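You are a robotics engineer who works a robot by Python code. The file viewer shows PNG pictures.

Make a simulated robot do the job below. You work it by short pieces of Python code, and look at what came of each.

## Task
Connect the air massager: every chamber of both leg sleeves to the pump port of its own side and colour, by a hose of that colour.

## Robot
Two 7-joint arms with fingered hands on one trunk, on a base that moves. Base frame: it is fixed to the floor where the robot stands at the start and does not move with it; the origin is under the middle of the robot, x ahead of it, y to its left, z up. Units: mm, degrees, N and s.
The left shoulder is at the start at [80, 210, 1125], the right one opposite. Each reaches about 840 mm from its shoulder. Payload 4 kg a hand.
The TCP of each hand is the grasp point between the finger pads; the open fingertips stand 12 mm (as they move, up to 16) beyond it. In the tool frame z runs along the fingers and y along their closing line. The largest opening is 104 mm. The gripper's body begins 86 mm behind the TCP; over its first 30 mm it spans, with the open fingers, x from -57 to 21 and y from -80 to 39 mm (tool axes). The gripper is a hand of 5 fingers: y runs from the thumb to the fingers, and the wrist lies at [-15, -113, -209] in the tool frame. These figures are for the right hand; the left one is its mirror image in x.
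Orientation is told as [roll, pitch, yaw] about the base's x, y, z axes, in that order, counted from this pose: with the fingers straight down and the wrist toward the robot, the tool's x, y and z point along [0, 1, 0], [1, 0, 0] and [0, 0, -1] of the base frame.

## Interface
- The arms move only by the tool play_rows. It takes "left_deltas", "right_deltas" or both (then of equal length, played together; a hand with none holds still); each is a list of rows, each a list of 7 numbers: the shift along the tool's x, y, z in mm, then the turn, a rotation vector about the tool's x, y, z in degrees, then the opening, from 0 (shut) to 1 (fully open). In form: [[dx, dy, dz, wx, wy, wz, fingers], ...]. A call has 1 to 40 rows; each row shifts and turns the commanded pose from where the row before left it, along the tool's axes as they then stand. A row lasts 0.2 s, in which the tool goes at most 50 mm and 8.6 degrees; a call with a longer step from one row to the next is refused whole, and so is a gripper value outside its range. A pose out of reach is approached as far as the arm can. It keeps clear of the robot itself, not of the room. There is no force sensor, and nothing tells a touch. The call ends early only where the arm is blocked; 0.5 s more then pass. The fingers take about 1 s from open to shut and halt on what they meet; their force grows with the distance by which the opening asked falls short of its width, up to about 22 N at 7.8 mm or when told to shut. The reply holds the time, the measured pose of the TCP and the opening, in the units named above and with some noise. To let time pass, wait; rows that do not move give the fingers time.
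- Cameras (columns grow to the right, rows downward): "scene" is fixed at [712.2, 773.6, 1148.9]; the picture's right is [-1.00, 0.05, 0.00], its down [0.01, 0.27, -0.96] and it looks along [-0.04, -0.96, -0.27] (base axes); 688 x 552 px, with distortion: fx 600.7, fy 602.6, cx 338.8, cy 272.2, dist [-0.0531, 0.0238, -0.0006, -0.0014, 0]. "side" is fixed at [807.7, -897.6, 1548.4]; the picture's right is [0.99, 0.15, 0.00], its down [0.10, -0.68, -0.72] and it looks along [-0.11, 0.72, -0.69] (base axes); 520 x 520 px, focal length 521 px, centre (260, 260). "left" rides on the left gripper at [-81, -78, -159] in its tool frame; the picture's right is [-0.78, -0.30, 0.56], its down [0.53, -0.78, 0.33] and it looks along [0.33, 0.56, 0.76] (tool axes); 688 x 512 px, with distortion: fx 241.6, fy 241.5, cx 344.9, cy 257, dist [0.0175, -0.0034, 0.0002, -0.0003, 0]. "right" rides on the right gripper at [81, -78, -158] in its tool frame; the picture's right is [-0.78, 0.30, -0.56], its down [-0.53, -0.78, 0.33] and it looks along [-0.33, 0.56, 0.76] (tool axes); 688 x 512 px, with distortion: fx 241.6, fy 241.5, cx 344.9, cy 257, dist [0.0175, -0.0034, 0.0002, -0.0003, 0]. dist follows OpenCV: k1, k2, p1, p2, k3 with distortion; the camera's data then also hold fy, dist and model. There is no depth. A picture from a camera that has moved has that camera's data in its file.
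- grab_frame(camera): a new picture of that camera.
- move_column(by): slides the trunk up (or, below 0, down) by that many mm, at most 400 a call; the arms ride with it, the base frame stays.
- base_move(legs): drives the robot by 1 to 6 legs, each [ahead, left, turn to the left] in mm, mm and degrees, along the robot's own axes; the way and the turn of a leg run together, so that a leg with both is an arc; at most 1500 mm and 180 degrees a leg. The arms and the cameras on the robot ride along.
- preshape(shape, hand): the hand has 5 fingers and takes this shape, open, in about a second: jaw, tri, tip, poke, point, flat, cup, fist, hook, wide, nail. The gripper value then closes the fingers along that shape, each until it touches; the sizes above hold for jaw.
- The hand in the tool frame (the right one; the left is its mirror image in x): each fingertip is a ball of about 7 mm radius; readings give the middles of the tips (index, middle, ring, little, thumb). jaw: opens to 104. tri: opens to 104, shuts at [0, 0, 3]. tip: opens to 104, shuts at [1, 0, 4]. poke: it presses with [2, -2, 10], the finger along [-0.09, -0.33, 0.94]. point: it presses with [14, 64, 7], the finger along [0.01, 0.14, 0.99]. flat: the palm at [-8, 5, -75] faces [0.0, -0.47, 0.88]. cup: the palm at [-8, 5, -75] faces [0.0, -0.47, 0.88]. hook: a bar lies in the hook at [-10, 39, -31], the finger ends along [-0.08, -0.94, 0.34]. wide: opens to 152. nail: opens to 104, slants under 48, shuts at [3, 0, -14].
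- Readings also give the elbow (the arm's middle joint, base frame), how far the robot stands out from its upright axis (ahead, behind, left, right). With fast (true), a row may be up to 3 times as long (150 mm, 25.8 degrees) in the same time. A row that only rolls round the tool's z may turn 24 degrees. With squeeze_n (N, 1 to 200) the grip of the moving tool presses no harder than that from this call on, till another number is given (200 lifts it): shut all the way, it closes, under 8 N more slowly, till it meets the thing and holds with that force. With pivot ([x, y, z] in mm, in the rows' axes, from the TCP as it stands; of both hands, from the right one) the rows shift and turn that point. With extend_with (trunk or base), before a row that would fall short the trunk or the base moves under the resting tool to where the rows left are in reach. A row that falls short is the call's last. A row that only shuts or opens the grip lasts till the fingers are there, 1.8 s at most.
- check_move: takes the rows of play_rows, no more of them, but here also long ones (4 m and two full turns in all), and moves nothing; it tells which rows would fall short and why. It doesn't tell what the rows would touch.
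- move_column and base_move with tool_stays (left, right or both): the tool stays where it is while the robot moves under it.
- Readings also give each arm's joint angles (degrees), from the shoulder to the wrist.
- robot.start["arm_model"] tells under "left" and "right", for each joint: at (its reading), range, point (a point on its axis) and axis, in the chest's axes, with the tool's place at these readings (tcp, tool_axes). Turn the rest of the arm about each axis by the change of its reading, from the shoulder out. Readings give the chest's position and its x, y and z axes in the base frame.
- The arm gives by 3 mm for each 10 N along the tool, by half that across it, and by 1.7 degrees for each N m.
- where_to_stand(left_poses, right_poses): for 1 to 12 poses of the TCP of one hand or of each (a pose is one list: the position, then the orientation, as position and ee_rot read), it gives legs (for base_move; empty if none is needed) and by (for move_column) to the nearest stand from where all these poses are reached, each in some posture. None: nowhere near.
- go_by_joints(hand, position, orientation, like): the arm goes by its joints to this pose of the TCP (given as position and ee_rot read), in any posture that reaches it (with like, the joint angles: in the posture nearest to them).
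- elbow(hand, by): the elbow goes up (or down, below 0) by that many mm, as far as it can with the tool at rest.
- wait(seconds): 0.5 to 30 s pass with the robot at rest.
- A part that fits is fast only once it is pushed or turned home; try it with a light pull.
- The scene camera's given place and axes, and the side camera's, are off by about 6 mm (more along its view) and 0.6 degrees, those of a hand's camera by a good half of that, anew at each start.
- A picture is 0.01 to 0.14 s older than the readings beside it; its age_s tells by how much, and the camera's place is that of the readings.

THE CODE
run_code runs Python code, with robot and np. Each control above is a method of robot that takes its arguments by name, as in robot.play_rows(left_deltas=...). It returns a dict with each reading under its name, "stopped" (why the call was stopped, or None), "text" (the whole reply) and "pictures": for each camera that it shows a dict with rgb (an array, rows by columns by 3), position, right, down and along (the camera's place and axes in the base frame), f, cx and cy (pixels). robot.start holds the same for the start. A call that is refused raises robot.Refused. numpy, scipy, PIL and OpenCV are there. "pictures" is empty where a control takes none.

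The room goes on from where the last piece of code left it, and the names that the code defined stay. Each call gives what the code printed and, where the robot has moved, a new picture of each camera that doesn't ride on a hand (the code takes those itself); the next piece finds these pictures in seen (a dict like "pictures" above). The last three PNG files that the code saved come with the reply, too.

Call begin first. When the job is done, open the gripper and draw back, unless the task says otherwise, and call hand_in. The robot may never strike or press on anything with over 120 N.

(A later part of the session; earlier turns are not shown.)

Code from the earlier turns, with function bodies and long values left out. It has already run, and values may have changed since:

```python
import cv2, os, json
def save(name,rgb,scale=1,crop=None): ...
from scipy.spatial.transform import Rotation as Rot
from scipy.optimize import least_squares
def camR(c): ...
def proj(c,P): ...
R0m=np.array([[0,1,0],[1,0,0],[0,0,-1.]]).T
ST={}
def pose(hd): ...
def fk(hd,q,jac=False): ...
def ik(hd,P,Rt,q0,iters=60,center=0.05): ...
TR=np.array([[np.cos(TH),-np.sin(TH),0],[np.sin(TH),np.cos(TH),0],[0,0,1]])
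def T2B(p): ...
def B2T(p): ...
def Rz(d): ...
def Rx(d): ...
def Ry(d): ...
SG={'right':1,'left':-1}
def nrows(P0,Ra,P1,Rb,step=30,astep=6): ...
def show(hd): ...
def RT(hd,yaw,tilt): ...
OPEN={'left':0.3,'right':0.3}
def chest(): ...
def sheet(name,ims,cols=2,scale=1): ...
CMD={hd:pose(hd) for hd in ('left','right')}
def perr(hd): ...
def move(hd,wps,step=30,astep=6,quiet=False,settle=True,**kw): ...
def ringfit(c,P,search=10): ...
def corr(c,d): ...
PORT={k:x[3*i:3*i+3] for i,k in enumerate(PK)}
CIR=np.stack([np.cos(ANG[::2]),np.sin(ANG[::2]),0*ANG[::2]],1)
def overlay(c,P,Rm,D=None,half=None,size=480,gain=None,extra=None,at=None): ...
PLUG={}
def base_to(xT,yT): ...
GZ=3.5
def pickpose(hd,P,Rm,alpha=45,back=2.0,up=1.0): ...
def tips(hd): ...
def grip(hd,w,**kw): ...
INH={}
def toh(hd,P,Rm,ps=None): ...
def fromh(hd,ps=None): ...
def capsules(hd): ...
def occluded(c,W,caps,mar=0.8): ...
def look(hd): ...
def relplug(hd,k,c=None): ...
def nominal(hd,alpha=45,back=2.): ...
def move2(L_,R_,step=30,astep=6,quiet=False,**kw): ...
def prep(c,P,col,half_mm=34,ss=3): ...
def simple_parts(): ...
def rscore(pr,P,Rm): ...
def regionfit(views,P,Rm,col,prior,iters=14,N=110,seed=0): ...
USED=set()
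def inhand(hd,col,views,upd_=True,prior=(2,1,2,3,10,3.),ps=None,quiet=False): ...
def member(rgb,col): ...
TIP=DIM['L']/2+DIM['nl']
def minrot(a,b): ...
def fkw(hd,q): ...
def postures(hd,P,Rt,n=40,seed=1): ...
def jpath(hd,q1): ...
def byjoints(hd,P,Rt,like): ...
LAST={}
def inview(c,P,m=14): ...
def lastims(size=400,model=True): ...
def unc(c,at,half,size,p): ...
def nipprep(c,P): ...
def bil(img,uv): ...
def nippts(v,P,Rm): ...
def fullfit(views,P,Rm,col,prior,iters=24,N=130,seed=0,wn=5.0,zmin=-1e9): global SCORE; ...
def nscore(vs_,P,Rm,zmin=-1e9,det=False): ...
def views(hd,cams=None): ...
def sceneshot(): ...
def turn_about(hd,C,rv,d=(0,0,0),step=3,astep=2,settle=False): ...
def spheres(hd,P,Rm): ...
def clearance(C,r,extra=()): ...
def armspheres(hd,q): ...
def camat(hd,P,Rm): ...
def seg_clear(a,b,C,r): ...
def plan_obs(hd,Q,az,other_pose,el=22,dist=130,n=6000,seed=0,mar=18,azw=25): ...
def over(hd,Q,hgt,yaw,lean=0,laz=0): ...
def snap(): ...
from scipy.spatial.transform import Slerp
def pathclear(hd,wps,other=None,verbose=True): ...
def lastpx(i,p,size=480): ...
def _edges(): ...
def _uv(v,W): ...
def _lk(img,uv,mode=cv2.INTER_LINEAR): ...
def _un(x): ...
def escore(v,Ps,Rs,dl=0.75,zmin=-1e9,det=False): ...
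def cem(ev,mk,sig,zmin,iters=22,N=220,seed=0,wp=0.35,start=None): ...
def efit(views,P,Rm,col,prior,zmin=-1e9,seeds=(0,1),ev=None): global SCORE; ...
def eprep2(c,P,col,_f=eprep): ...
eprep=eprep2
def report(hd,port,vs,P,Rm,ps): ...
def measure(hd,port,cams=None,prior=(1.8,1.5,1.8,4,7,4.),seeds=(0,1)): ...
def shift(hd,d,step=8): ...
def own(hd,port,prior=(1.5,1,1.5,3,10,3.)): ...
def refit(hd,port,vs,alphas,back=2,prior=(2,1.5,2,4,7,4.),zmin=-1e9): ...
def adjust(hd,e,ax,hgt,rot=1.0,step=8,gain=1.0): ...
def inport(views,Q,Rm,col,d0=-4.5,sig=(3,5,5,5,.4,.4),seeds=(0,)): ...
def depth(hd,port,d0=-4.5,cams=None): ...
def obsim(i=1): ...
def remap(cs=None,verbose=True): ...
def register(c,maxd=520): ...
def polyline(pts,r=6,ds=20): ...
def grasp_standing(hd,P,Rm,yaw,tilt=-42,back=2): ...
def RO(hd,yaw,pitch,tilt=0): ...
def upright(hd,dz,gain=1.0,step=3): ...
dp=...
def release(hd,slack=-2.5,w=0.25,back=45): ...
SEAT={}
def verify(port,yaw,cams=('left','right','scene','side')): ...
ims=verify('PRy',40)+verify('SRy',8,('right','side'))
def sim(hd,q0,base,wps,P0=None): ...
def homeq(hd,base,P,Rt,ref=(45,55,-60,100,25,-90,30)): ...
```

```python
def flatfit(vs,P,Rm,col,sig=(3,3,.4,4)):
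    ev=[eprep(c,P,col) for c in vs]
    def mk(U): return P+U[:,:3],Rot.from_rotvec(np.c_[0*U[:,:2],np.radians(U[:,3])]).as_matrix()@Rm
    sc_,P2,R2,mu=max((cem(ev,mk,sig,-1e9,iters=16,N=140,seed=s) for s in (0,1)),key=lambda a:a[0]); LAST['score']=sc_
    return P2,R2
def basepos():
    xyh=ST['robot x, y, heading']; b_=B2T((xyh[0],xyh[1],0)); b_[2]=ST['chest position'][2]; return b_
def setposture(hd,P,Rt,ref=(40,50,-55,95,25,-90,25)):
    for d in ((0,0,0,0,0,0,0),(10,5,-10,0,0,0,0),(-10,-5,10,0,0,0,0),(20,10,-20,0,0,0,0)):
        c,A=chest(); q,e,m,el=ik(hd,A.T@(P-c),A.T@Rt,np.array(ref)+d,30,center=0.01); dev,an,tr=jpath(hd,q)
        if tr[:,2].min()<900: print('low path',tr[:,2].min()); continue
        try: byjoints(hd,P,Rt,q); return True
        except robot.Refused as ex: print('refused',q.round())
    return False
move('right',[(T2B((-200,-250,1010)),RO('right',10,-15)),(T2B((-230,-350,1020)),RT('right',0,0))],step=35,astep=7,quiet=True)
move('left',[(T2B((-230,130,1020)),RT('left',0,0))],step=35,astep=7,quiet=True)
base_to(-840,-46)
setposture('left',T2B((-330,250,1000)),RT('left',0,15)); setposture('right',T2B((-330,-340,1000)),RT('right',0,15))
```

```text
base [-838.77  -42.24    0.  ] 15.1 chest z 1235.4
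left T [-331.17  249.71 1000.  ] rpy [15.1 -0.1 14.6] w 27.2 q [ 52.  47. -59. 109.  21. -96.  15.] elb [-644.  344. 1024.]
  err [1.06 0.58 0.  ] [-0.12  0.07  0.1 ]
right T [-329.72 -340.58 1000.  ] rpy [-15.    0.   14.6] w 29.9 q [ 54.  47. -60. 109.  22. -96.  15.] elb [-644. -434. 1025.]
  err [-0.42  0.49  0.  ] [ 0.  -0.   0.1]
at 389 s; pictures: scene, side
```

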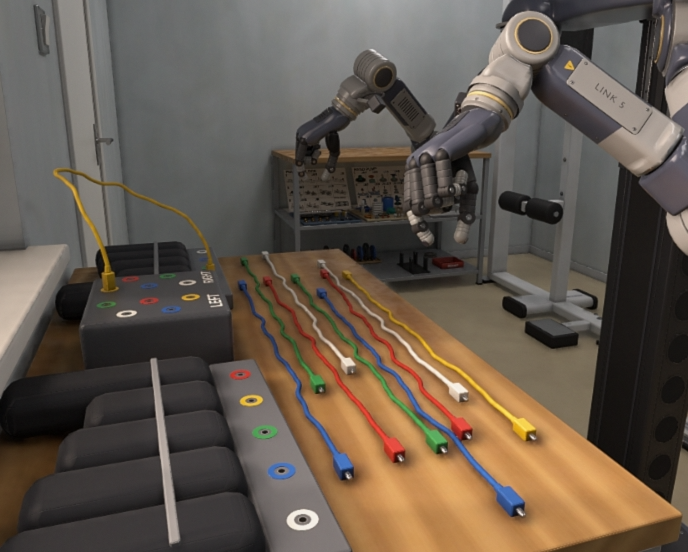

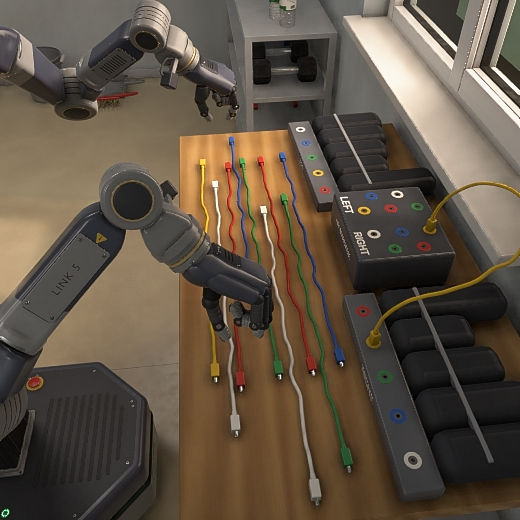

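```python
ALPHA=50
def gpose(hd,P,Rm,alpha=None,back=2.5,up=0.8,pitch=0):
    alpha=alpha or ALPHA; n=Rm[:,2]; yaw=np.degrees(np.arctan2(n[1],n[0]))+90*SG[hd]
    Rt=Rz(yaw)@Ry(pitch)@Rx(-SG[hd]*alpha)@R0m; G=P-back*n+np.array([0,0,up]); return G-GZ*Rt[:,2],Rt
RP={}
def locate(keys,hgt=90):
    T={hd:gpose(hd,*PLUG[k],alpha=25) for hd,k in keys.items()}
    if len(T)==2: move2(*[(T[hd][0]+[0,0,hgt],T[hd][1]) for hd in ('left','right')],step=35,astep=7,quiet=True)
    else:
        for hd in T: move(hd,[(T[hd][0]+[0,0,hgt],T[hd][1])],step=35,astep=7,quiet=True)
    ims=[]
    for hd,k in keys.items():
        c=look(hd); P,Rm=flatfit([c],*PLUG[k],k[0],sig=(4,4,.3,3)); RP[hd]=(P,Rm); z=Rm[:,2]@TR
        print(k,B2T(P).round(1),'moved',((P-PLUG[k][0])@TR).round(1),'dir %.1f'%np.degrees(np.arctan2(z[1],z[0])),'sc %.0f'%LAST['score']); ims.append(overlay(c,P,Rm,size=400,half=45))
    return ims
def refine(hd,k):
    c=look(hd); P,Rm=flatfit([c],*RP[hd],k[0],sig=(1.3,1.3,1.0,.5)); return c,P,Rm
def rtips(hd,P,Rm):
    t=(tips(hd)[[0,4]]-P); n=Rm[:,2]; y=pose(hd)[1][:,1]; y=y-(y@n)*n; y[2]=0; y/=np.linalg.norm(y); return np.c_[t@n,t@y,t[:,2]]
def descend(hd,k,hs=(25,10,0),side=0,w=0.22,**pk):
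    OPEN[hd]=w
    P,Rt=gpose(hd,*RP[hd],**pk); move(hd,[(P+[0,0,hs[0]]+perr(hd)[0],Rt)],step=25,astep=6,quiet=True)
    for hgt in hs[1:]:
        c,P2,R2=refine(hd,k); P,Rt=gpose(hd,P2,RP[hd][1],**pk); shift(hd,P+[0,0,hgt]+side*Rt[:,1]-pose(hd)[0],step=8)
    c,P2,R2=refine(hd,k); t=rtips(hd,P2,R2); print(k,'tips (along,side,up)',t.round(1).tolist(),'sc %.0f'%LAST['score'],'q',np.round(ST[hd+'_joint angles'])); LAST[hd]=(P2,R2)
    return overlay(c,P2,R2,size=400,half=45,extra=list(tips(hd)[[0,4]]))
KEYS={'left':'w2L','right':'w2R'}
ims=locate(KEYS)
ims+=[descend(hd,k) for hd,k in KEYS.items()]
ims+=[overlay(look('scene'),None,None,at=PLUG['w2L'][0],half=40,size=400),overlay(look('side'),None,None,at=PLUG['w2R'][0],half=30,size=400)]
sheet('b.png',[ims[i] for i in (0,2,4,1,3,5)],3)
```

```text
w2L [-348.4  268.8  807. ] moved [ 1.7 -3.6 -0. ] dir 90.0 sc 9
w2R [-348.9 -365.8  807. ] moved [ 0.8 -1.3 -0. ] dir -88.9 sc 7
w2L tips (along,side,up) [[-0.8, 19.0, 1.3], [-1.4, -19.9, 2.3]] sc -0 q [ 59.  26. -95.  87. -34. -78.  26.]
w2R tips (along,side,up) [[-0.2, 17.6, 2.0], [-1.2, -18.3, 2.6]] sc -2 q [ 65.  25. -98.  88. -34. -75.  24.]
at 397 s; pictures: scene, side, b.png
```

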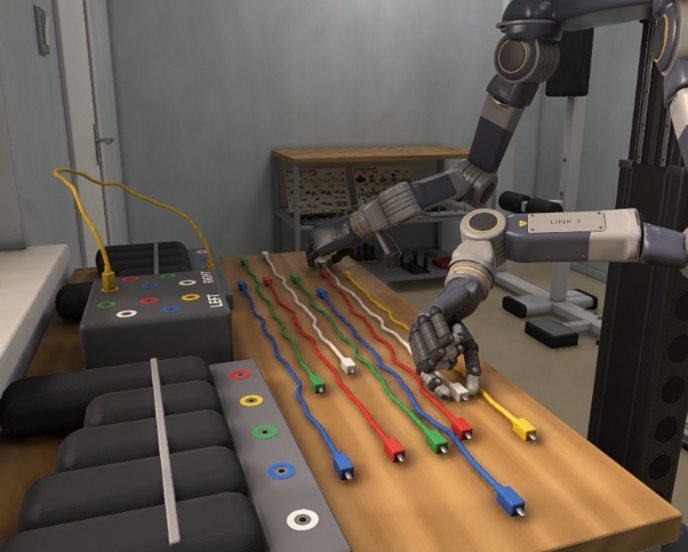

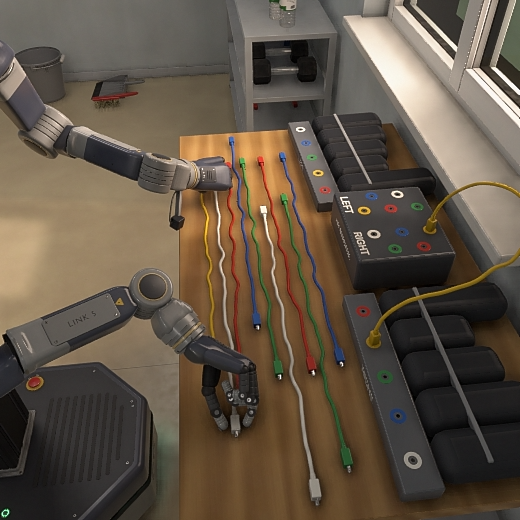

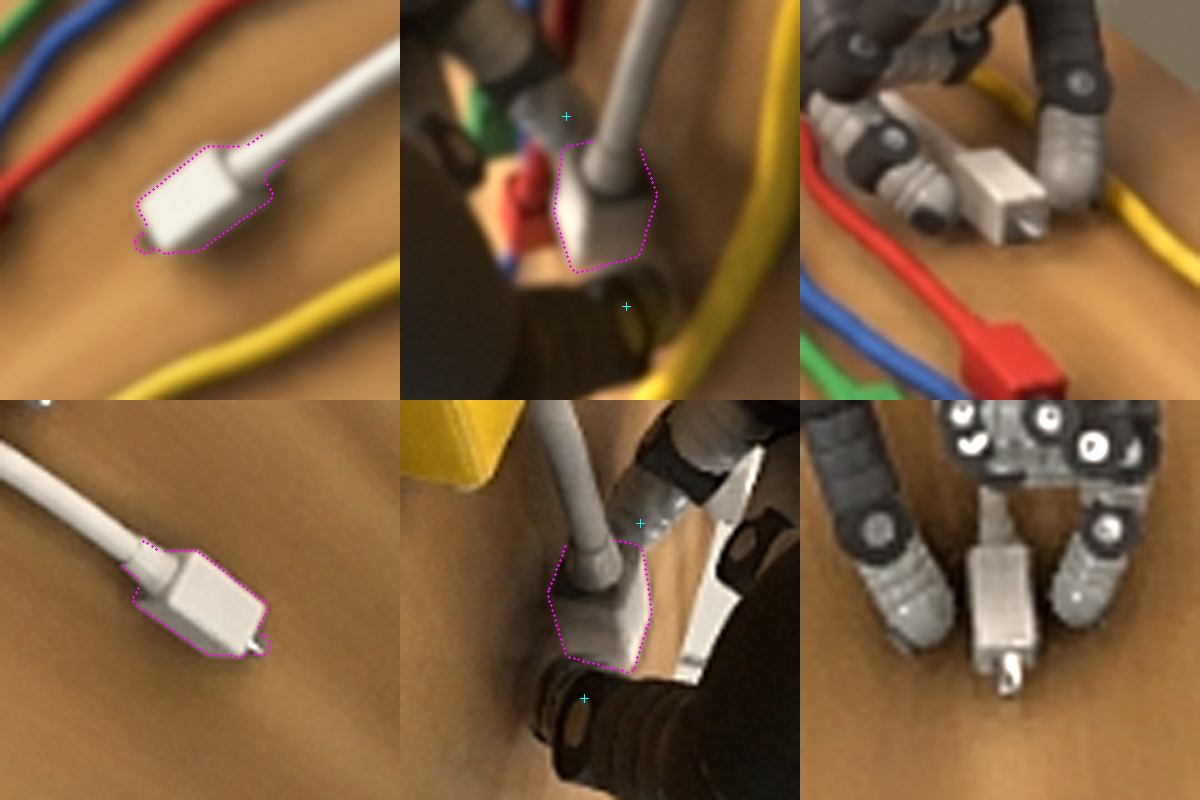

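```python
def close(hd,k,back=2.5,up=0.8):
    t=rtips(hd,*LAST[hd]).mean(0); n=LAST[hd][1][:,2]
    d=(-back-t[0])*n+np.array([0,0,min(0,up-t[2])*0.8])-t[1]*pose(hd)[1][:,1]
    if np.linalg.norm(d)>1.2: shift(hd,d)
    grip(hd,0.0); shift(hd,(0,0,14),step=7); INH[hd]=nominal(hd,ALPHA,back)
    print(k,'w',ST[hd+'_width'],ST[hd+'_fingertips'][0],ST[hd+'_fingertips'][4])
def ownfit(hd,col,prior=(1.5,1,1.5,3,8,3.),extra=()):
    vs=[look(hd)]+[c for c in (look(n) for n in extra) if inview(c,pose(hd)[0])]
    P,Rm=efit(vs,*fromh(hd),col,prior,seeds=(0,)); INH[hd]=toh(hd,P,Rm); a,b=INH[hd]; n=b[:,2]
    print(hd,'inh',a.round(1),'al %.0f side %.0f'%(np.degrees(np.arctan2(n[2],-SG[hd]*n[0])),np.degrees(np.arcsin(n[1]))),'lean',np.degrees(np.arcsin(-(Rm[:,2]@TR)[:2])).round(0),'sc %.0f'%LAST['score'],'w',ST[hd+'_width'])
    return [overlay(c,P,Rm,size=330) for c in vs]
for hd,k in KEYS.items(): close(hd,k)
ims=ownfit('left','w')+ownfit('right','w')
def raise_arch(yc,xc=-330):
    Pl,Pr=B2T(CMD['left'][0]),B2T(CMD['right'][0]); xm=(Pl[0]+Pr[0])/2; ym=(Pl[1]+Pr[1])/2
    move2((T2B((xm,ym+282,930)),RT('left',0,25)),(T2B((xm,ym-282,930)),RT('right',0,25)),step=20,astep=4,quiet=True)
    move2((T2B((xc,yc+205,1040)),RT('left',20,-40)),(T2B((xc,yc-205,1040)),RT('right',-20,-40)),step=20,astep=4)
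raise_arch(-46,-320)
ims+=ownfit('left','w')+ownfit('right','w')
sheet('b.png',ims,4)
```

```text
w2L w 9.2 [-1.6, 10.7, 4.2] [0.3, -11.9, 3.4]
w2R w 2.5 [0.9, 10.6, 5.5] [-0.5, -12.1, 2.3]
left inh [ 1.2 -0.5  5.5] al 49 side 1 lean [ -1. -88.] sc 2 w 9.8
right inh [-0.1 -1.2  7. ] al 52 side 0 lean [-1. 88.] sc -2 w 2.5
left T [-319.57  160.75 1038.6 ] rpy [-39.8   0.   34.8] w 10.0 q [ 49.  30. -38. 113.  39. -83.  42.] elb [-682.  277.  970.]
  err [ 0.03 -1.81  1.4 ] [-0.16 -0.11 -0.1 ]
right T [-318.97 -252.73 1041.3 ] rpy [39.9  0.1 -5.5] w 2.8 q [ 50.  30. -38. 113.  40. -84.  42.] elb [-678. -367.  969.]
  err [-1.43  1.41 -1.3 ] [ 0.09 -0.11  0.2 ]
left inh [-0.9  0.4  6. ] al 47 side -1 lean [ 2. -3.] sc 1 w 10.0
right inh [ 0.1 -0.6  6.5] al 54 side -0 lean [-1. -3.] sc 0 w 2.8
at 411 s; pictures: scene, side, b.png
```

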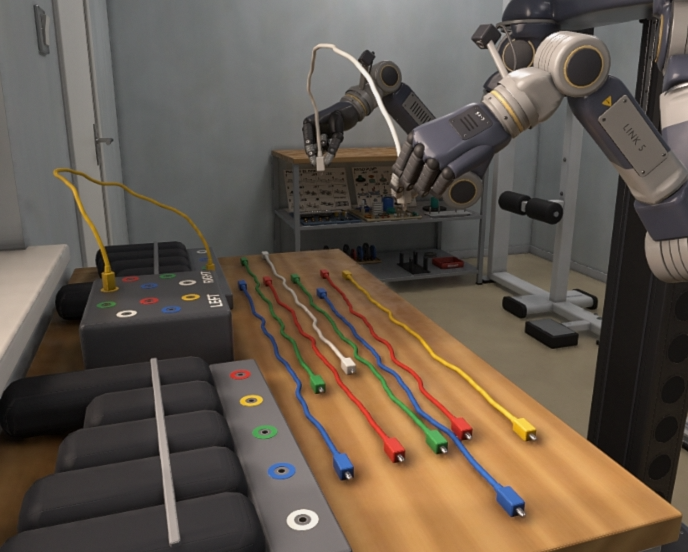

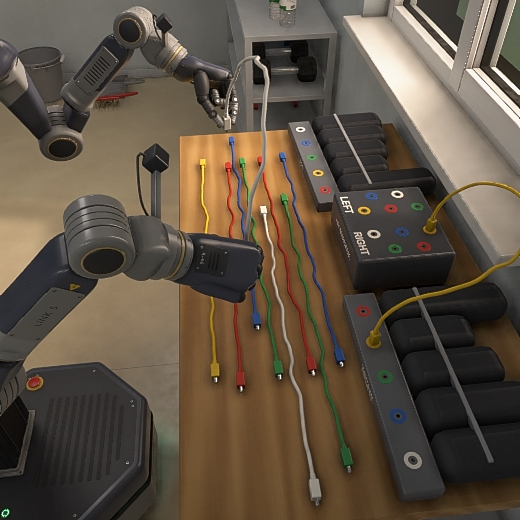

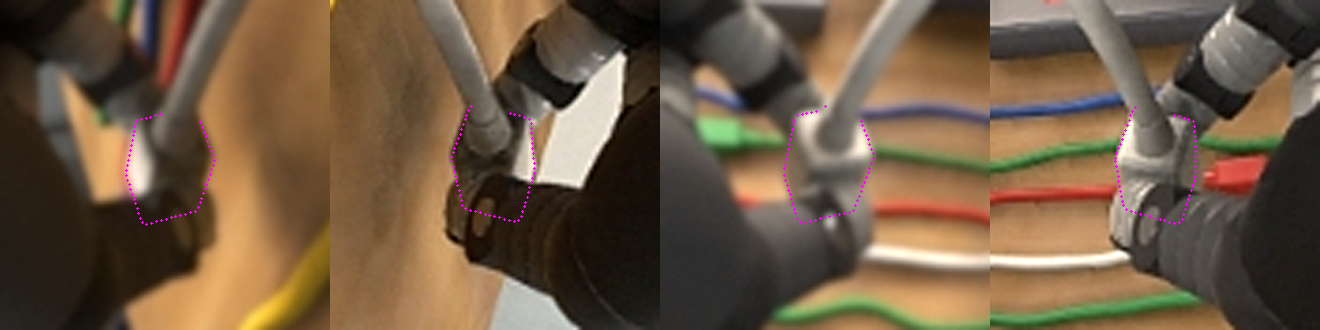

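```python
base_to(-738,150)
def over(hd,Q,hgt,yaw,lean=0,laz=0):
    a,b=INH[hd]; Rn=RT(hd,yaw,-42)
    n=TR@np.array([-np.sin(np.radians(lean))*np.cos(np.radians(laz)),-np.sin(np.radians(lean))*np.sin(np.radians(laz)),-np.cos(np.radians(lean))])
    Rt=minrot(Rn@b[:,2],n)@Rn
    return np.array(Q)+[0,0,hgt]-Rt@(a+TIP*b[:,2]),Rt
TL,TRr=over('left',PORT['SLw'],90,40),over('right',PORT['PLw'],50,-45)
pathclear('left',[TL]);pathclear('right',[TRr])
move2(TL,TRr,step=25,astep=5)
move2(over('left',PORT['SLw'],50,40),over('right',PORT['PLw'],18,-45),step=15,quiet=True)
remap()
e,ax=measure('right','PLw',['right','left','scene','side'],prior=(2,2,2,4,8,4.)); print([c.get('reg') for c in LAST['views']])
sheet('b.png',lastims(400),4)
```

```text
base [-736.71  154.5     0.  ] 14.8 chest z 1237.3
 clearance (62, 0, array([-110.,  473.,  948.])) joint margin 35 q2min 28 q end [ 46.  31. -34.  84.  30. -56.  43.]
 clearance (65, 1, array([ 31.,  79., 964.])) joint margin 35 q2min 31 q end [  2.  59. -40.  47.   3. -56.  92.]
left T [-109.91  474.42  947.9 ] rpy [-42.9  -0.8  54.8] w 9.7 q [ 46.  30. -33.  86.  29. -57.  42.] elb [-573.  465.  968.]
  err [ 0.17 -1.85 -0.09] [-0.06 -0.03 -0.09]
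right T [ 31.27  78.22 963.8 ] rpy [ 36.6  -0.3 -30.3] w 2.7 q [  3.  58. -40.  49.   3. -57.  91.] elb [-411.  -80. 1066.]
  err [-0.89  0.41 -0.04] [-0.02  0.19  0.01]
SL 7 shift [-0.  0.] turn 0.00; SR 4 shift [-0.  0.] turn 0.01; P 11 shift [-0. -0.] turn -0.01; 
  no rings for right
PLw tip [-3.5 -4.7 17.9] lean [9.9 3.7] | inh [-2.4  0.6  5.8] al 44 sc 3 sp 0.1 w 2.8 lag [-1.3  0.7 -0.3]
[None, None, None]
at 419 s; pictures: scene, side, b.png
```

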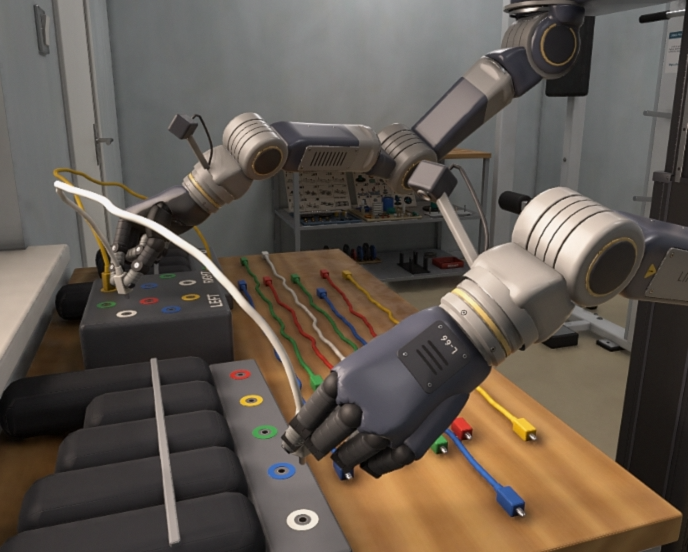

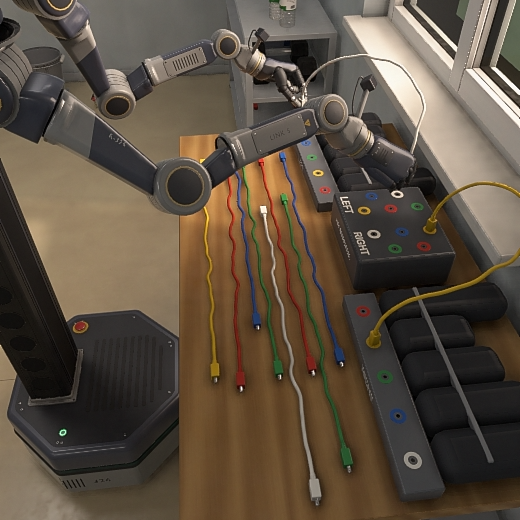

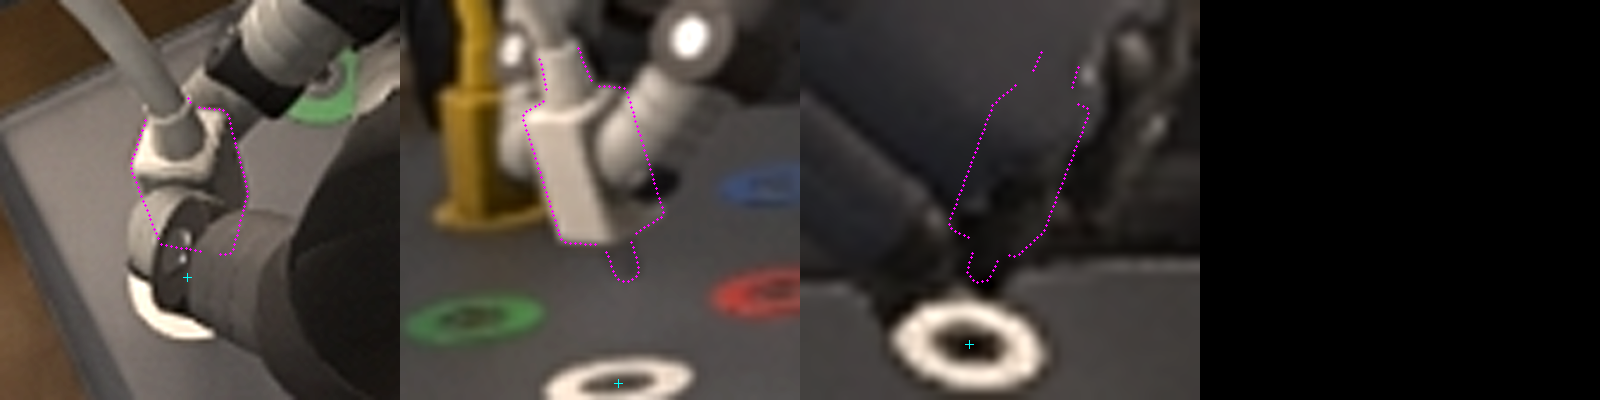

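```python
import inspect, time
show('left'); show('right')
cs={n:look(n) for n in ('left','right','scene','side')}
sheet('a.png',[cs[n]['rgb'] for n in cs],2)
```

```text
left T [-109.5   474.41  908.  ] rpy [-42.9  -0.8  54.7] w 8.6 q [ 47.  27. -35.  81.  30. -50.  39.] elb [-582.  463.  964.]
right T [ 31.78  78.19 932.1 ] rpy [ 36.6  -0.2 -30.3] w 2.8 q [  2.  56. -40.  46.   1. -52.  93.] elb [-415.  -77. 1058.]
at 419 s; pictures: a.png
```

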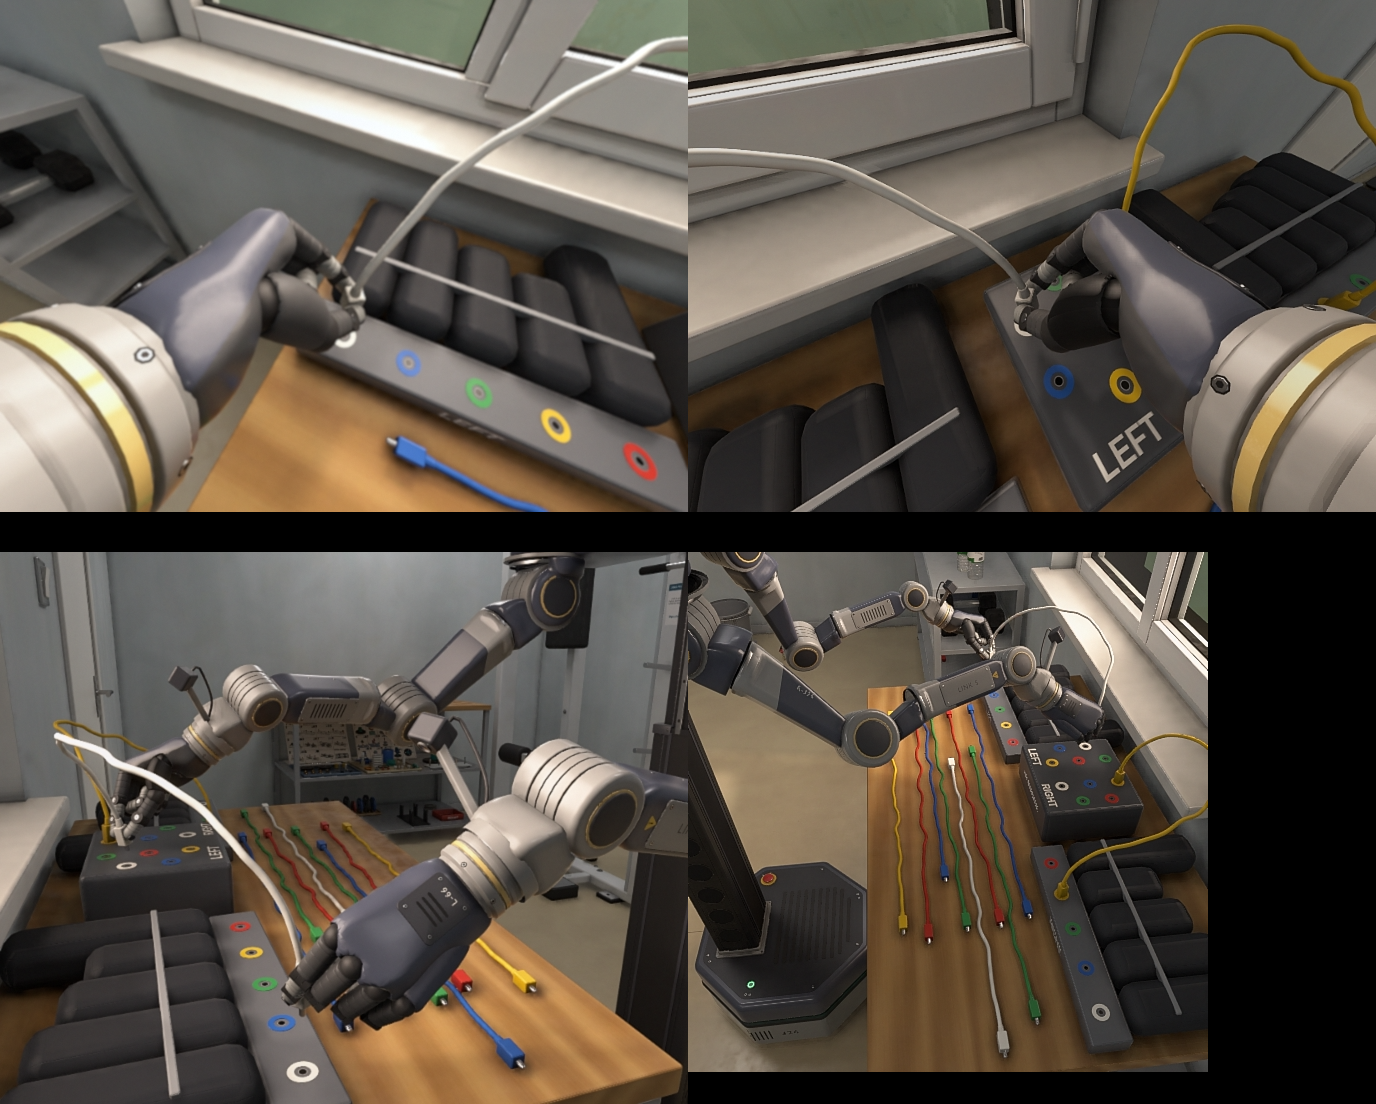

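```python
print(ST['right_fingertips'],ST['left_fingertips'])
vs=views('right',('right','scene')); LAST['cams']=('right','scene')
e,ax=refit('right','PLw',vs,(28,36,44))
sheet('a.png',lastims(500)+lastims(500,False),2)
```

```text
[[-0.2, 11.8, 5.2], [-9.0, -1.2, -59.1], [-25.1, -3.9, -65.2], [-36.9, -4.1, -70.7], [-0.9, -10.7, 2.7]] [[-2.7, 11.8, 4.3], [7.9, -2.5, -59.4], [24.4, -3.7, -65.9], [36.6, -5.4, -71.3], [-0.1, -13.3, 2.9]]
  no rings for right
[(4, 44), (4, 36), (2, 28)]
PLw tip [-3.5 -4.8 17.8] lean [9.8 3.8] | inh [-2.4  0.6  5.8] al 44 sc 4 sp 0.0 w 2.8 lag [-1.3  0.7 -0.3]
at 419 s; pictures: a.png
```

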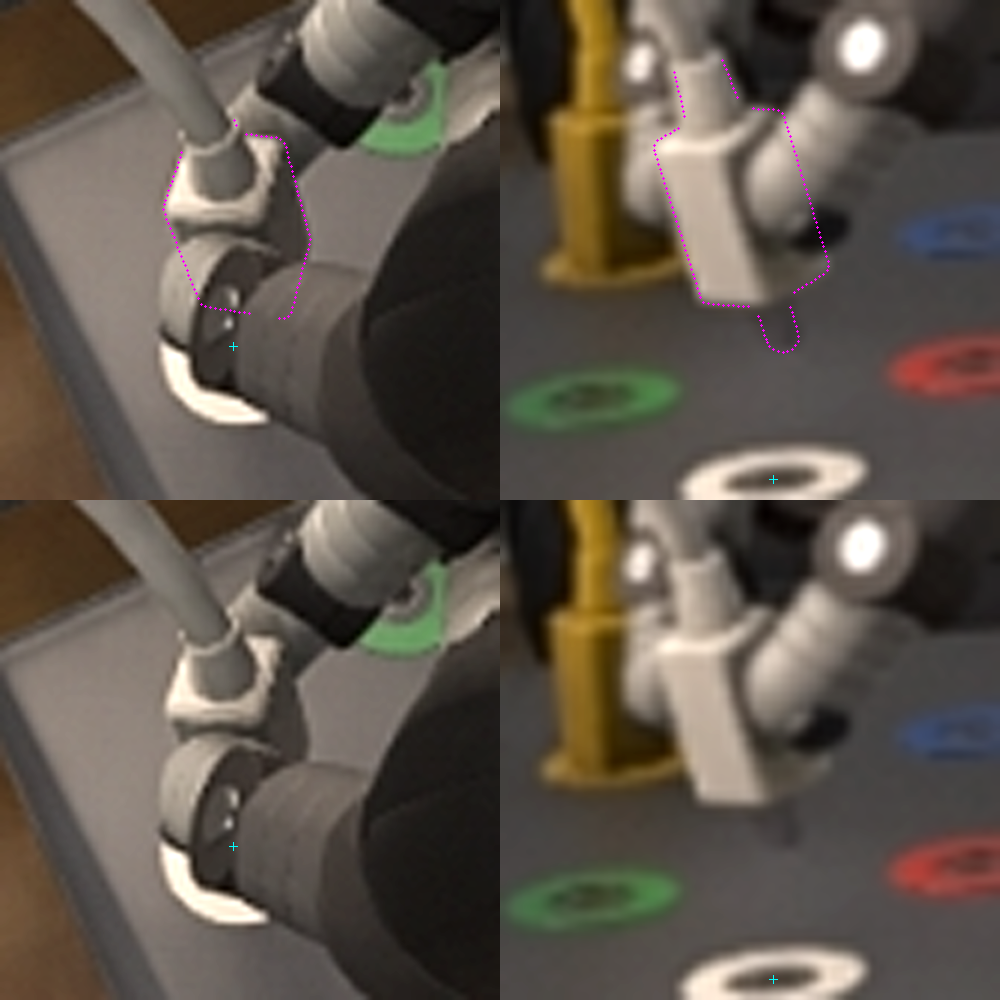

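```python
c=look('right')
for k,P in PORT.items():
    if np.linalg.norm(P-c['position'])>520 or k in USED or not inview(c,P): continue
    oc=occluded(c,P+14*CIR[::3],c.get('caps',[]),0).any()
    f=ringfit(c,P,search=4.5); f2=ringfit(c,P,search=8)
    print(k,oc,None if f is None else (np.round(f[0],1),round(f[1],3),round(f[2],1),np.round(f[3]-P,1)),None if f2 is None else (round(f2[1],3),round(f2[2],1),np.round(f2[3]-P,1)))
```

```text
PLb True (array([370.4, 380.5]), np.float64(0.014), np.float32(50.0), array([ 0., -1.,  0.])) (np.float64(0.014), np.float32(48.8), array([ 0., -1.,  0.]))
PLw True (array([341.7, 319.4]), np.float64(0.745), np.float32(9.5), array([ 2.4, -4.3,  0. ])) (np.float64(0.745), np.float32(7.7), array([ 2.4, -4.4,  0. ]))
PLy True (array([436.5, 384.6]), np.float64(0.048), np.float32(109.7), array([ 0.1, -0.5,  0. ])) (np.float64(0.048), np.float32(106.3), array([ 0. , -0.5,  0. ]))
PLr True (array([402., 333.]), np.float64(0.712), np.float32(1.2), array([-8.3, -3.3,  0. ])) (np.float64(0.712), np.float32(4.9), array([-8.3, -3.3,  0. ]))
PLg True (array([371.5, 280.6]), np.float64(0.734), np.float32(-0.4), array([-2.8, -7. ,  0. ])) (np.float64(0.525), np.float32(12.1), array([ -5.8, -17.6,   0. ]))
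PRw False (array([497.2, 333.3]), np.float64(0.918), np.float32(-2.6), array([ 6.5, -0.6,  0. ])) (np.float64(0.805), np.float32(5.8), array([-7.2, -5.8,  0. ]))
PRb True (array([461.2, 283.9]), np.float64(0.236), np.float32(7.2), array([ 6.2, -9.8,  0. ])) (np.float64(0.236), np.float32(11.0), array([ 6.2, -9.8,  0. ]))
PRg False (array([502.8, 300.4]), np.float64(0.474), np.float32(1.2), array([-5. , 12.2,  0. ])) (np.float64(0.46), np.float32(4.7), array([-12.7,  11.8,   0. ]))
PRr True (array([466.4, 260.9]), np.float64(0.652), np.float32(4.8), array([-7.7,  7.3,  0. ])) (np.float64(0.643), np.float32(6.5), array([-10. ,   5.6,   0. ]))
SRr False (array([606.1, 331.3]), np.float64(0.705), np.float32(7.5), array([ 3.4, -2.3,  0. ])) (np.float64(0.705), np.float32(7.3), array([ 3.8, -3.6,  0. ]))
at 419 s; pictures: none, as the robot has not moved
```

```python
def register(c,maxd=520):
    obs=[]
    for k,P in PORT.items():
        if np.linalg.norm(P-c['position'])>maxd or k in USED or not inview(c,P): continue
        oc=occluded(c,P+14*CIR[::3],c.get('caps',[]),0).any()
        if oc and occluded(c,P[None],c.get('caps',[]),-3).any(): continue
        f=ringfit(c,P,search=4.5)
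        if f is not None and f[1]<(0.055 if oc else 0.11) and f[2]>(25 if oc else 10) and np.linalg.norm(f[3]-P)<8: obs.append((P,f[0],k))
    if not obs: print('  no rings for',c['hand']); return c
    W=np.array([o[0] for o in obs]); U=np.array([o[1] for o in obs])
    o=least_squares(lambda d:np.r_[(proj(corr(c,d),W)-U).ravel()/0.1,d/np.array([1,1,1,.2,.2,.2])],np.zeros(6),loss='soft_l1')
    c2=corr(c,o.x); c2['reg']=(len(obs),float(np.abs(proj(c2,W)-U).mean()))
    dR=camR(c2).T@camR(c); p,r_=c['poses'][c['hand']]
    c2['true']=(c2['position']+dR@(p-c['position']),dR@r_)
    return c2
e,ax=measure('right','PLw',('right','scene'))
adjust('right',e,ax,7)
e,ax=measure('right','PLw',('right','scene','side'))
print([c.get('reg') for c in LAST['views']])
sheet('a.png',lastims(400)+lastims(400,False),3)
```

```text
PLw tip [-3.7 -3.9 18.2] lean [10.4  3.7] | inh [-2.4  0.5  5.4] al 43 sc 5 sp 0.0 w 2.8 lag [-1.3  0.7 -0.3]
PLw tip [-1.4  0.9  6.9] lean [-0.8 -2.2] | inh [-2.5  0.5  7. ] al 46 sc 8 sp 0.0 w 2.9 lag [ 1.3  1.1 -1.3]
[(1, 0.0022552477079500477), None, None]
at 422 s; pictures: scene, side, a.png
```

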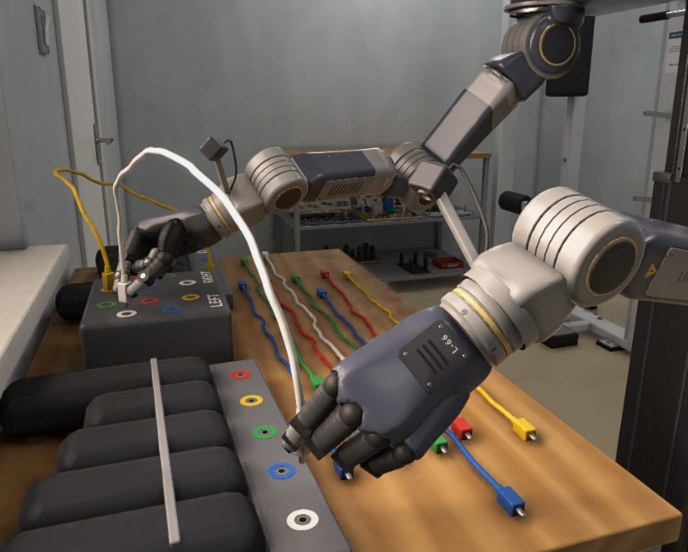

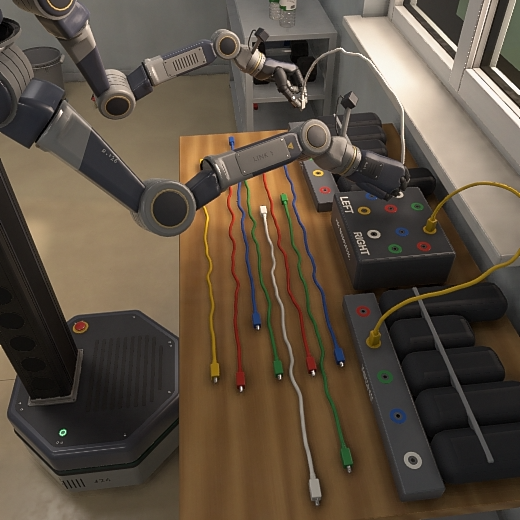

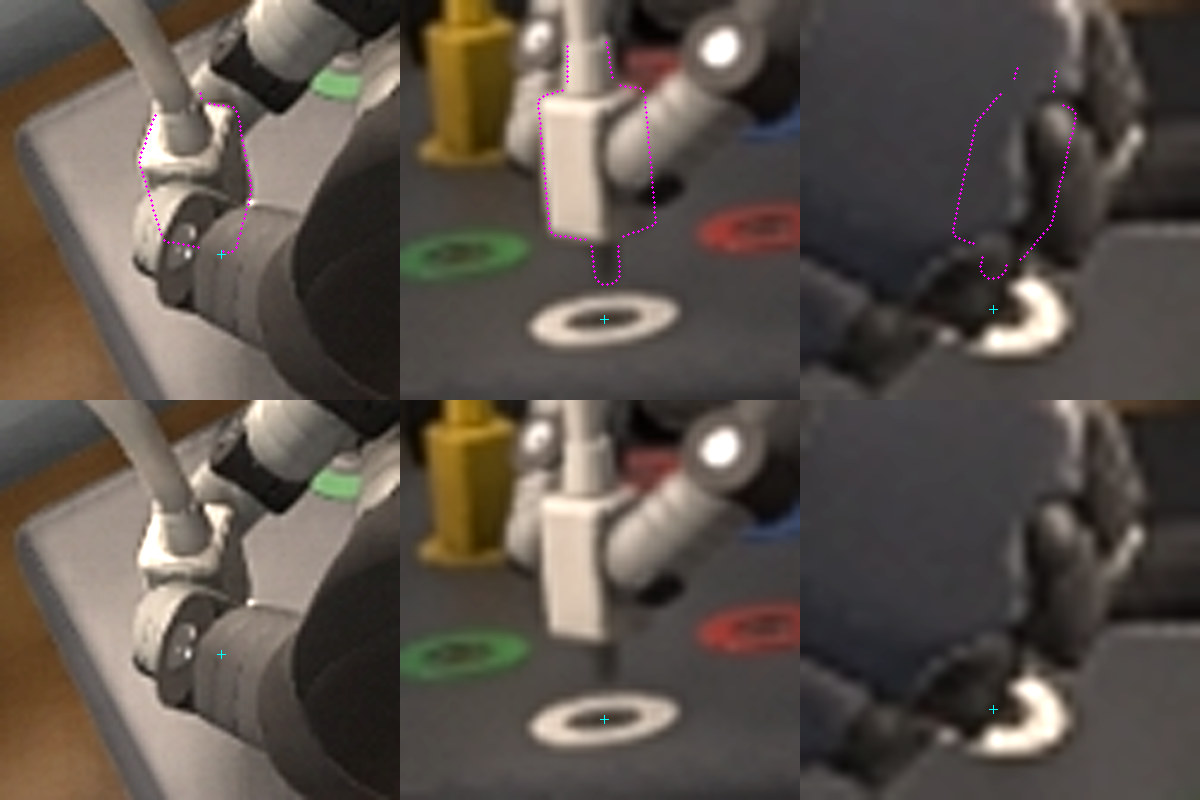

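```python
adjust('right',e,ax,2.5,rot=0.5)
e,ax=measure('right','PLw',('right','scene'))
print([c.get('reg') for c in LAST['views']])
sheet('a.png',lastims(400)+[sceneshot()],3)
```

```text
no rings for right
PLw tip [ 2.8 -2.6  2.3] lean [-2.1  1.5] | inh [-3.1  0.9  4.8] al 45 sc 6 sp 0.0 w 2.9 lag [-2.2  0.3  0. ]
[None, None]
at 422 s; pictures: scene, side, a.png
```

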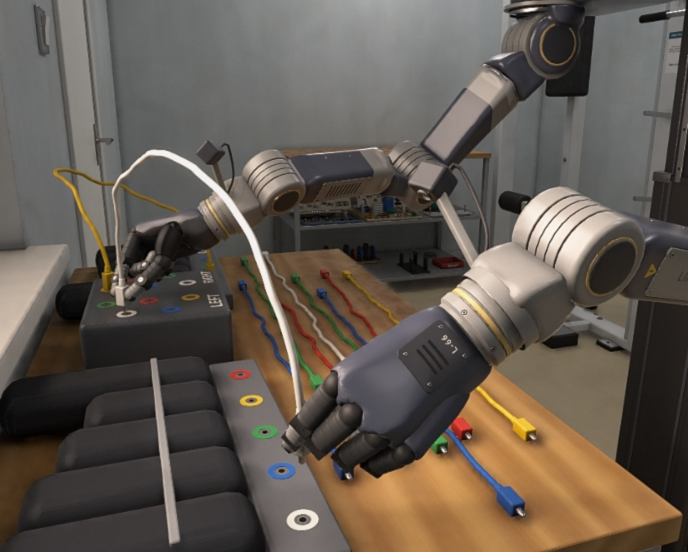

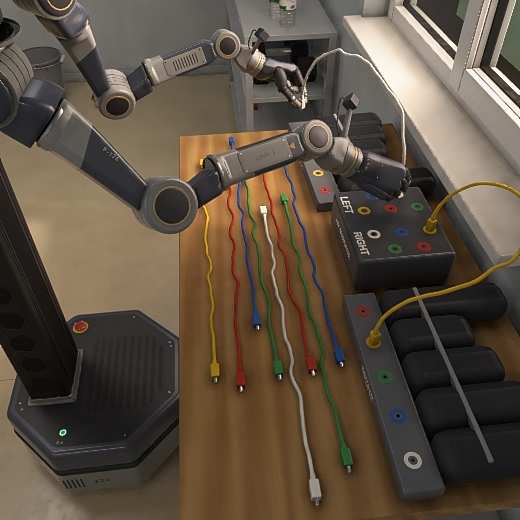

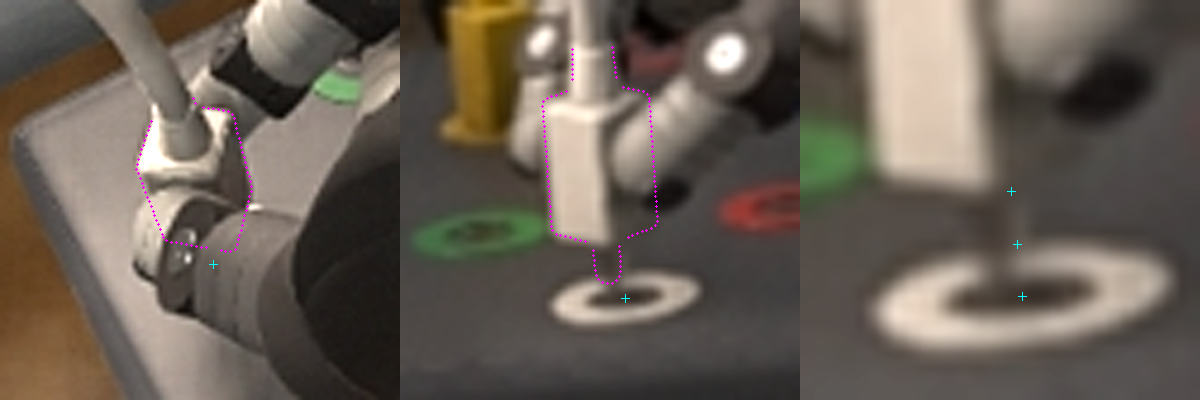

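```python
c=look('right')
for k,P in PORT.items():
    if np.linalg.norm(P-c['position'])>520 or k in USED or not inview(c,P): continue
    oc=occluded(c,P+14*CIR[::3],c.get('caps',[]),0).any(); oc2=occluded(c,P[None],c.get('caps',[]),-3).any()
    f=ringfit(c,P,search=4.5)
    print(k,oc,oc2,None if f is None else (np.round(f[0],1),round(f[1],3),round(f[2],1),np.round(f[3]-P,1)))
im=c['rgb'].copy()
for k,P in PORT.items():
    if inview(c,P):
        for q in proj(c,P+13*CIR[::2]): cv2.circle(im,(int(round(q[0])),int(round(q[1]))),0,(255,0,255),-1)
save('a.png',im,2)
```

```text
PLb True False (array([379.7, 378.1]), np.float64(0.062), np.float32(41.2), array([ 0.1, -2. ,  0. ]))
PLw True True (array([341.2, 319.5]), np.float64(0.79), np.float32(4.5), array([0.8, 0.9, 0. ]))
PLy True False (array([454.5, 381.2]), np.float64(0.641), np.float32(9.7), array([0.1, 0.1, 0. ]))
PLr True False (array([417.2, 327.8]), np.float64(0.563), np.float32(1.7), array([-10.1,  -6.7,   0. ]))
PLg True False (array([371.1, 281.2]), np.float64(0.732), np.float32(3.8), array([-6.1,  0.7,  0. ]))
PRw False False (array([542.6, 328.5]), np.float64(0.689), np.float32(10.2), array([-1.8, -9.2,  0. ]))
PRb True False (array([466.2, 278.1]), np.float64(0.29), np.float32(23.6), array([4. , 1.7, 0. ]))
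PRg False False (array([537.1, 278.7]), np.float64(0.798), np.float32(6.3), array([-0.1, -1.3,  0. ]))
PRr False False (array([485.4, 242.1]), np.float64(0.435), np.float32(16.6), array([ 0.8, -3.8,  0. ]))
SRr False False None
at 422 s; pictures: a.png
```

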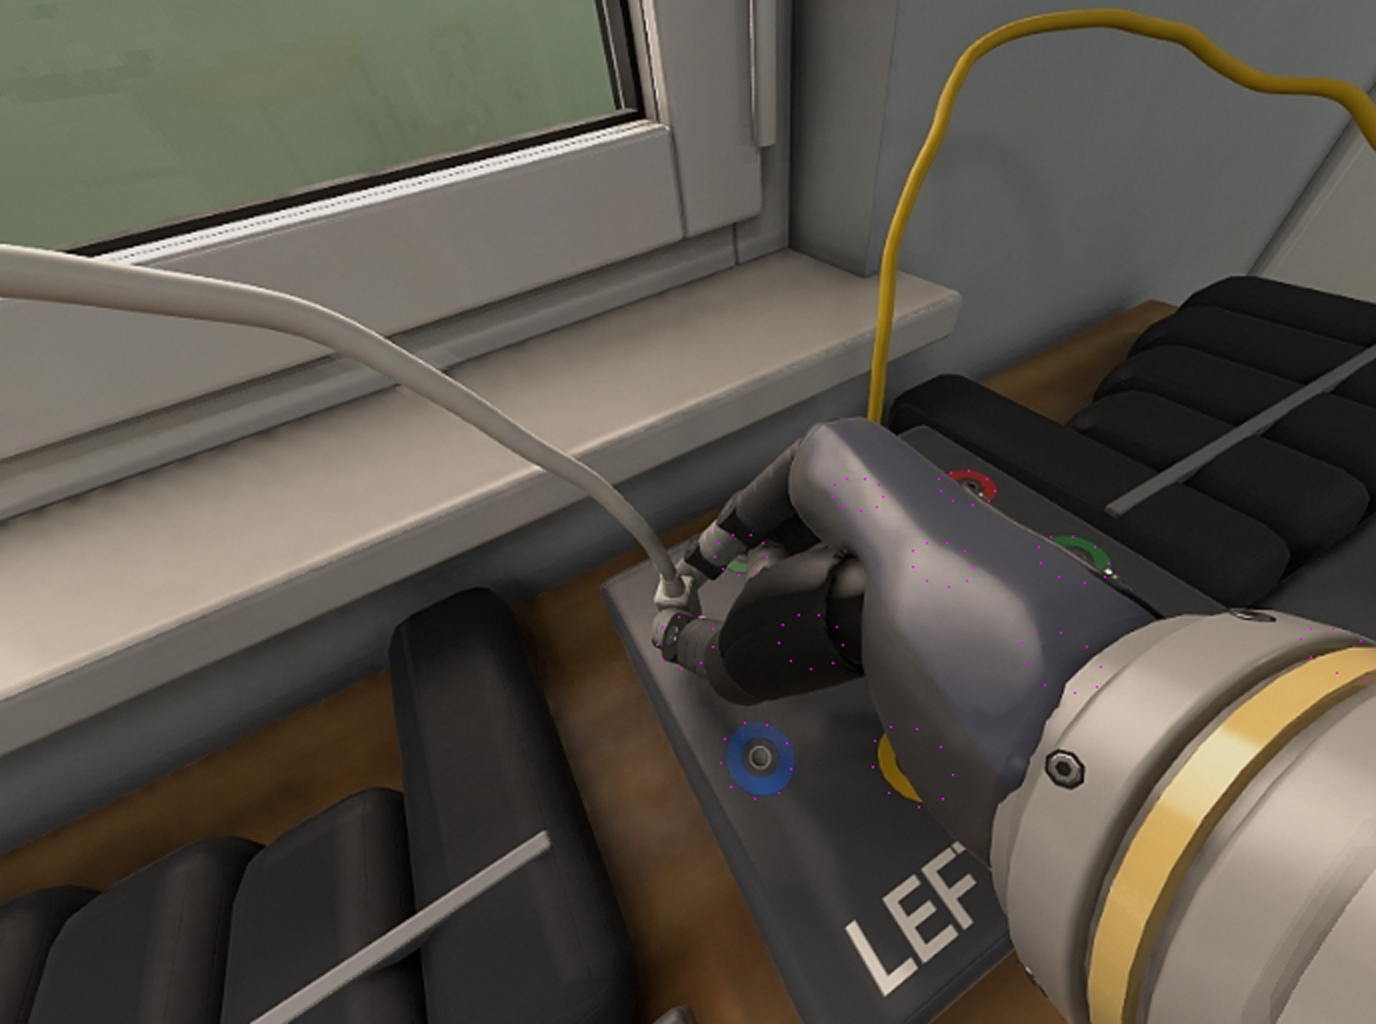

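```python
src=inspect.getsource(register).replace('0.055 if oc','0.1 if oc'); exec(src)
e,ax=measure('right','PLw',('right','scene'))
adjust('right',e,ax,2.0,rot=0.0,gain=0.7)
e,ax=measure('right','PLw',('right','scene'))
print([c.get('reg') for c in LAST['views']])
sheet('a.png',lastims(400)+[sceneshot()],3)
```

```text
PLw tip [ 2.7 -0.8  2.8] lean [-2.1  1.6] | inh [-3.   0.7  4.1] al 45 sc 7 sp 0.0 w 2.9 lag [-2.2  0.3  0. ]
  no rings for right
PLw tip [-0.7  1.2 -0.1] lean [-0.1 -1.1] | inh [-1.5 -0.7  6.9] al 46 sc 6 sp 0.0 w 2.9 lag [-0.6  1.1  1.1]
[None, None]
at 423 s; pictures: scene, side, a.png
```

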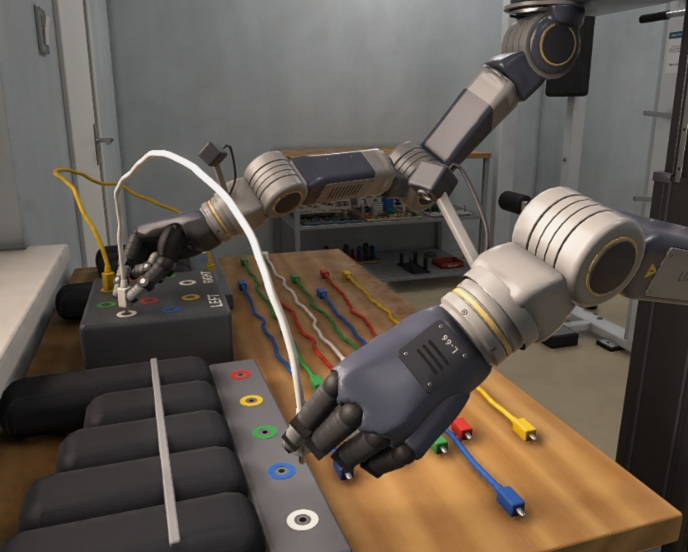

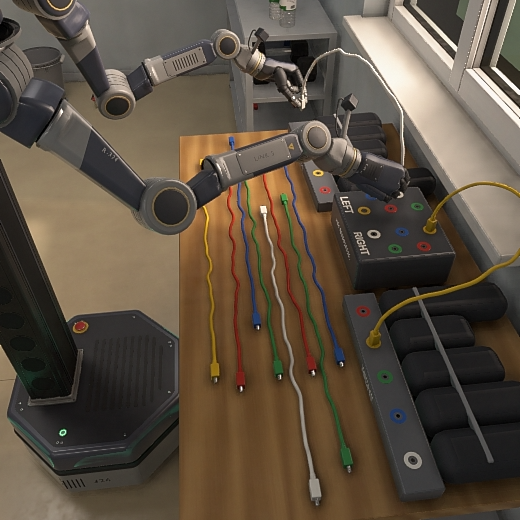

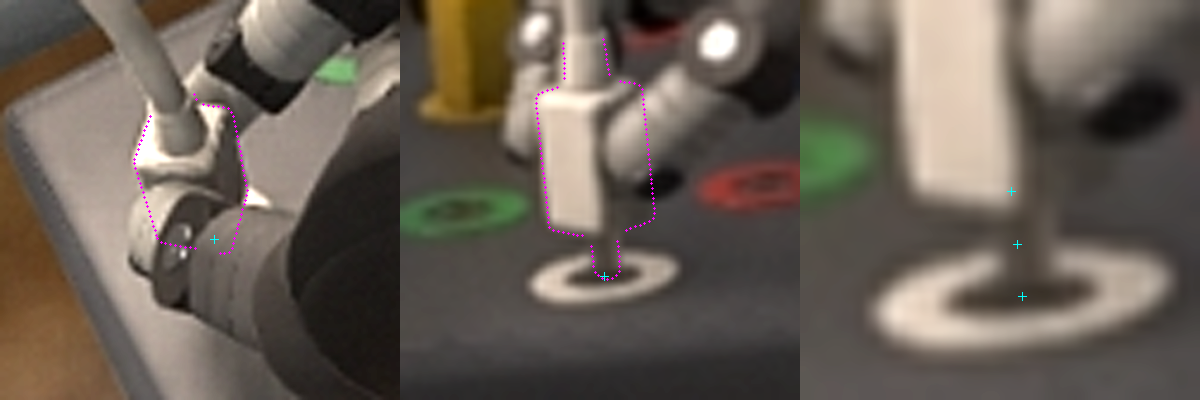

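```python
shift('right',(0,0,-5),step=3)
dp=depth('right','PLw',d0=-4,cams=('right','scene'))
sheet('a.png',lastims(400)+[sceneshot()],3)
```

```text
no rings for right
PLw depth -2.2 lean [-0.9  3. ] sc 9 cmd z 910.5 lag [-0.8  1.5 -0.9] inh [-0.4 -1.1  6.7] w 3.0
at 425 s; pictures: scene, side, a.png
```

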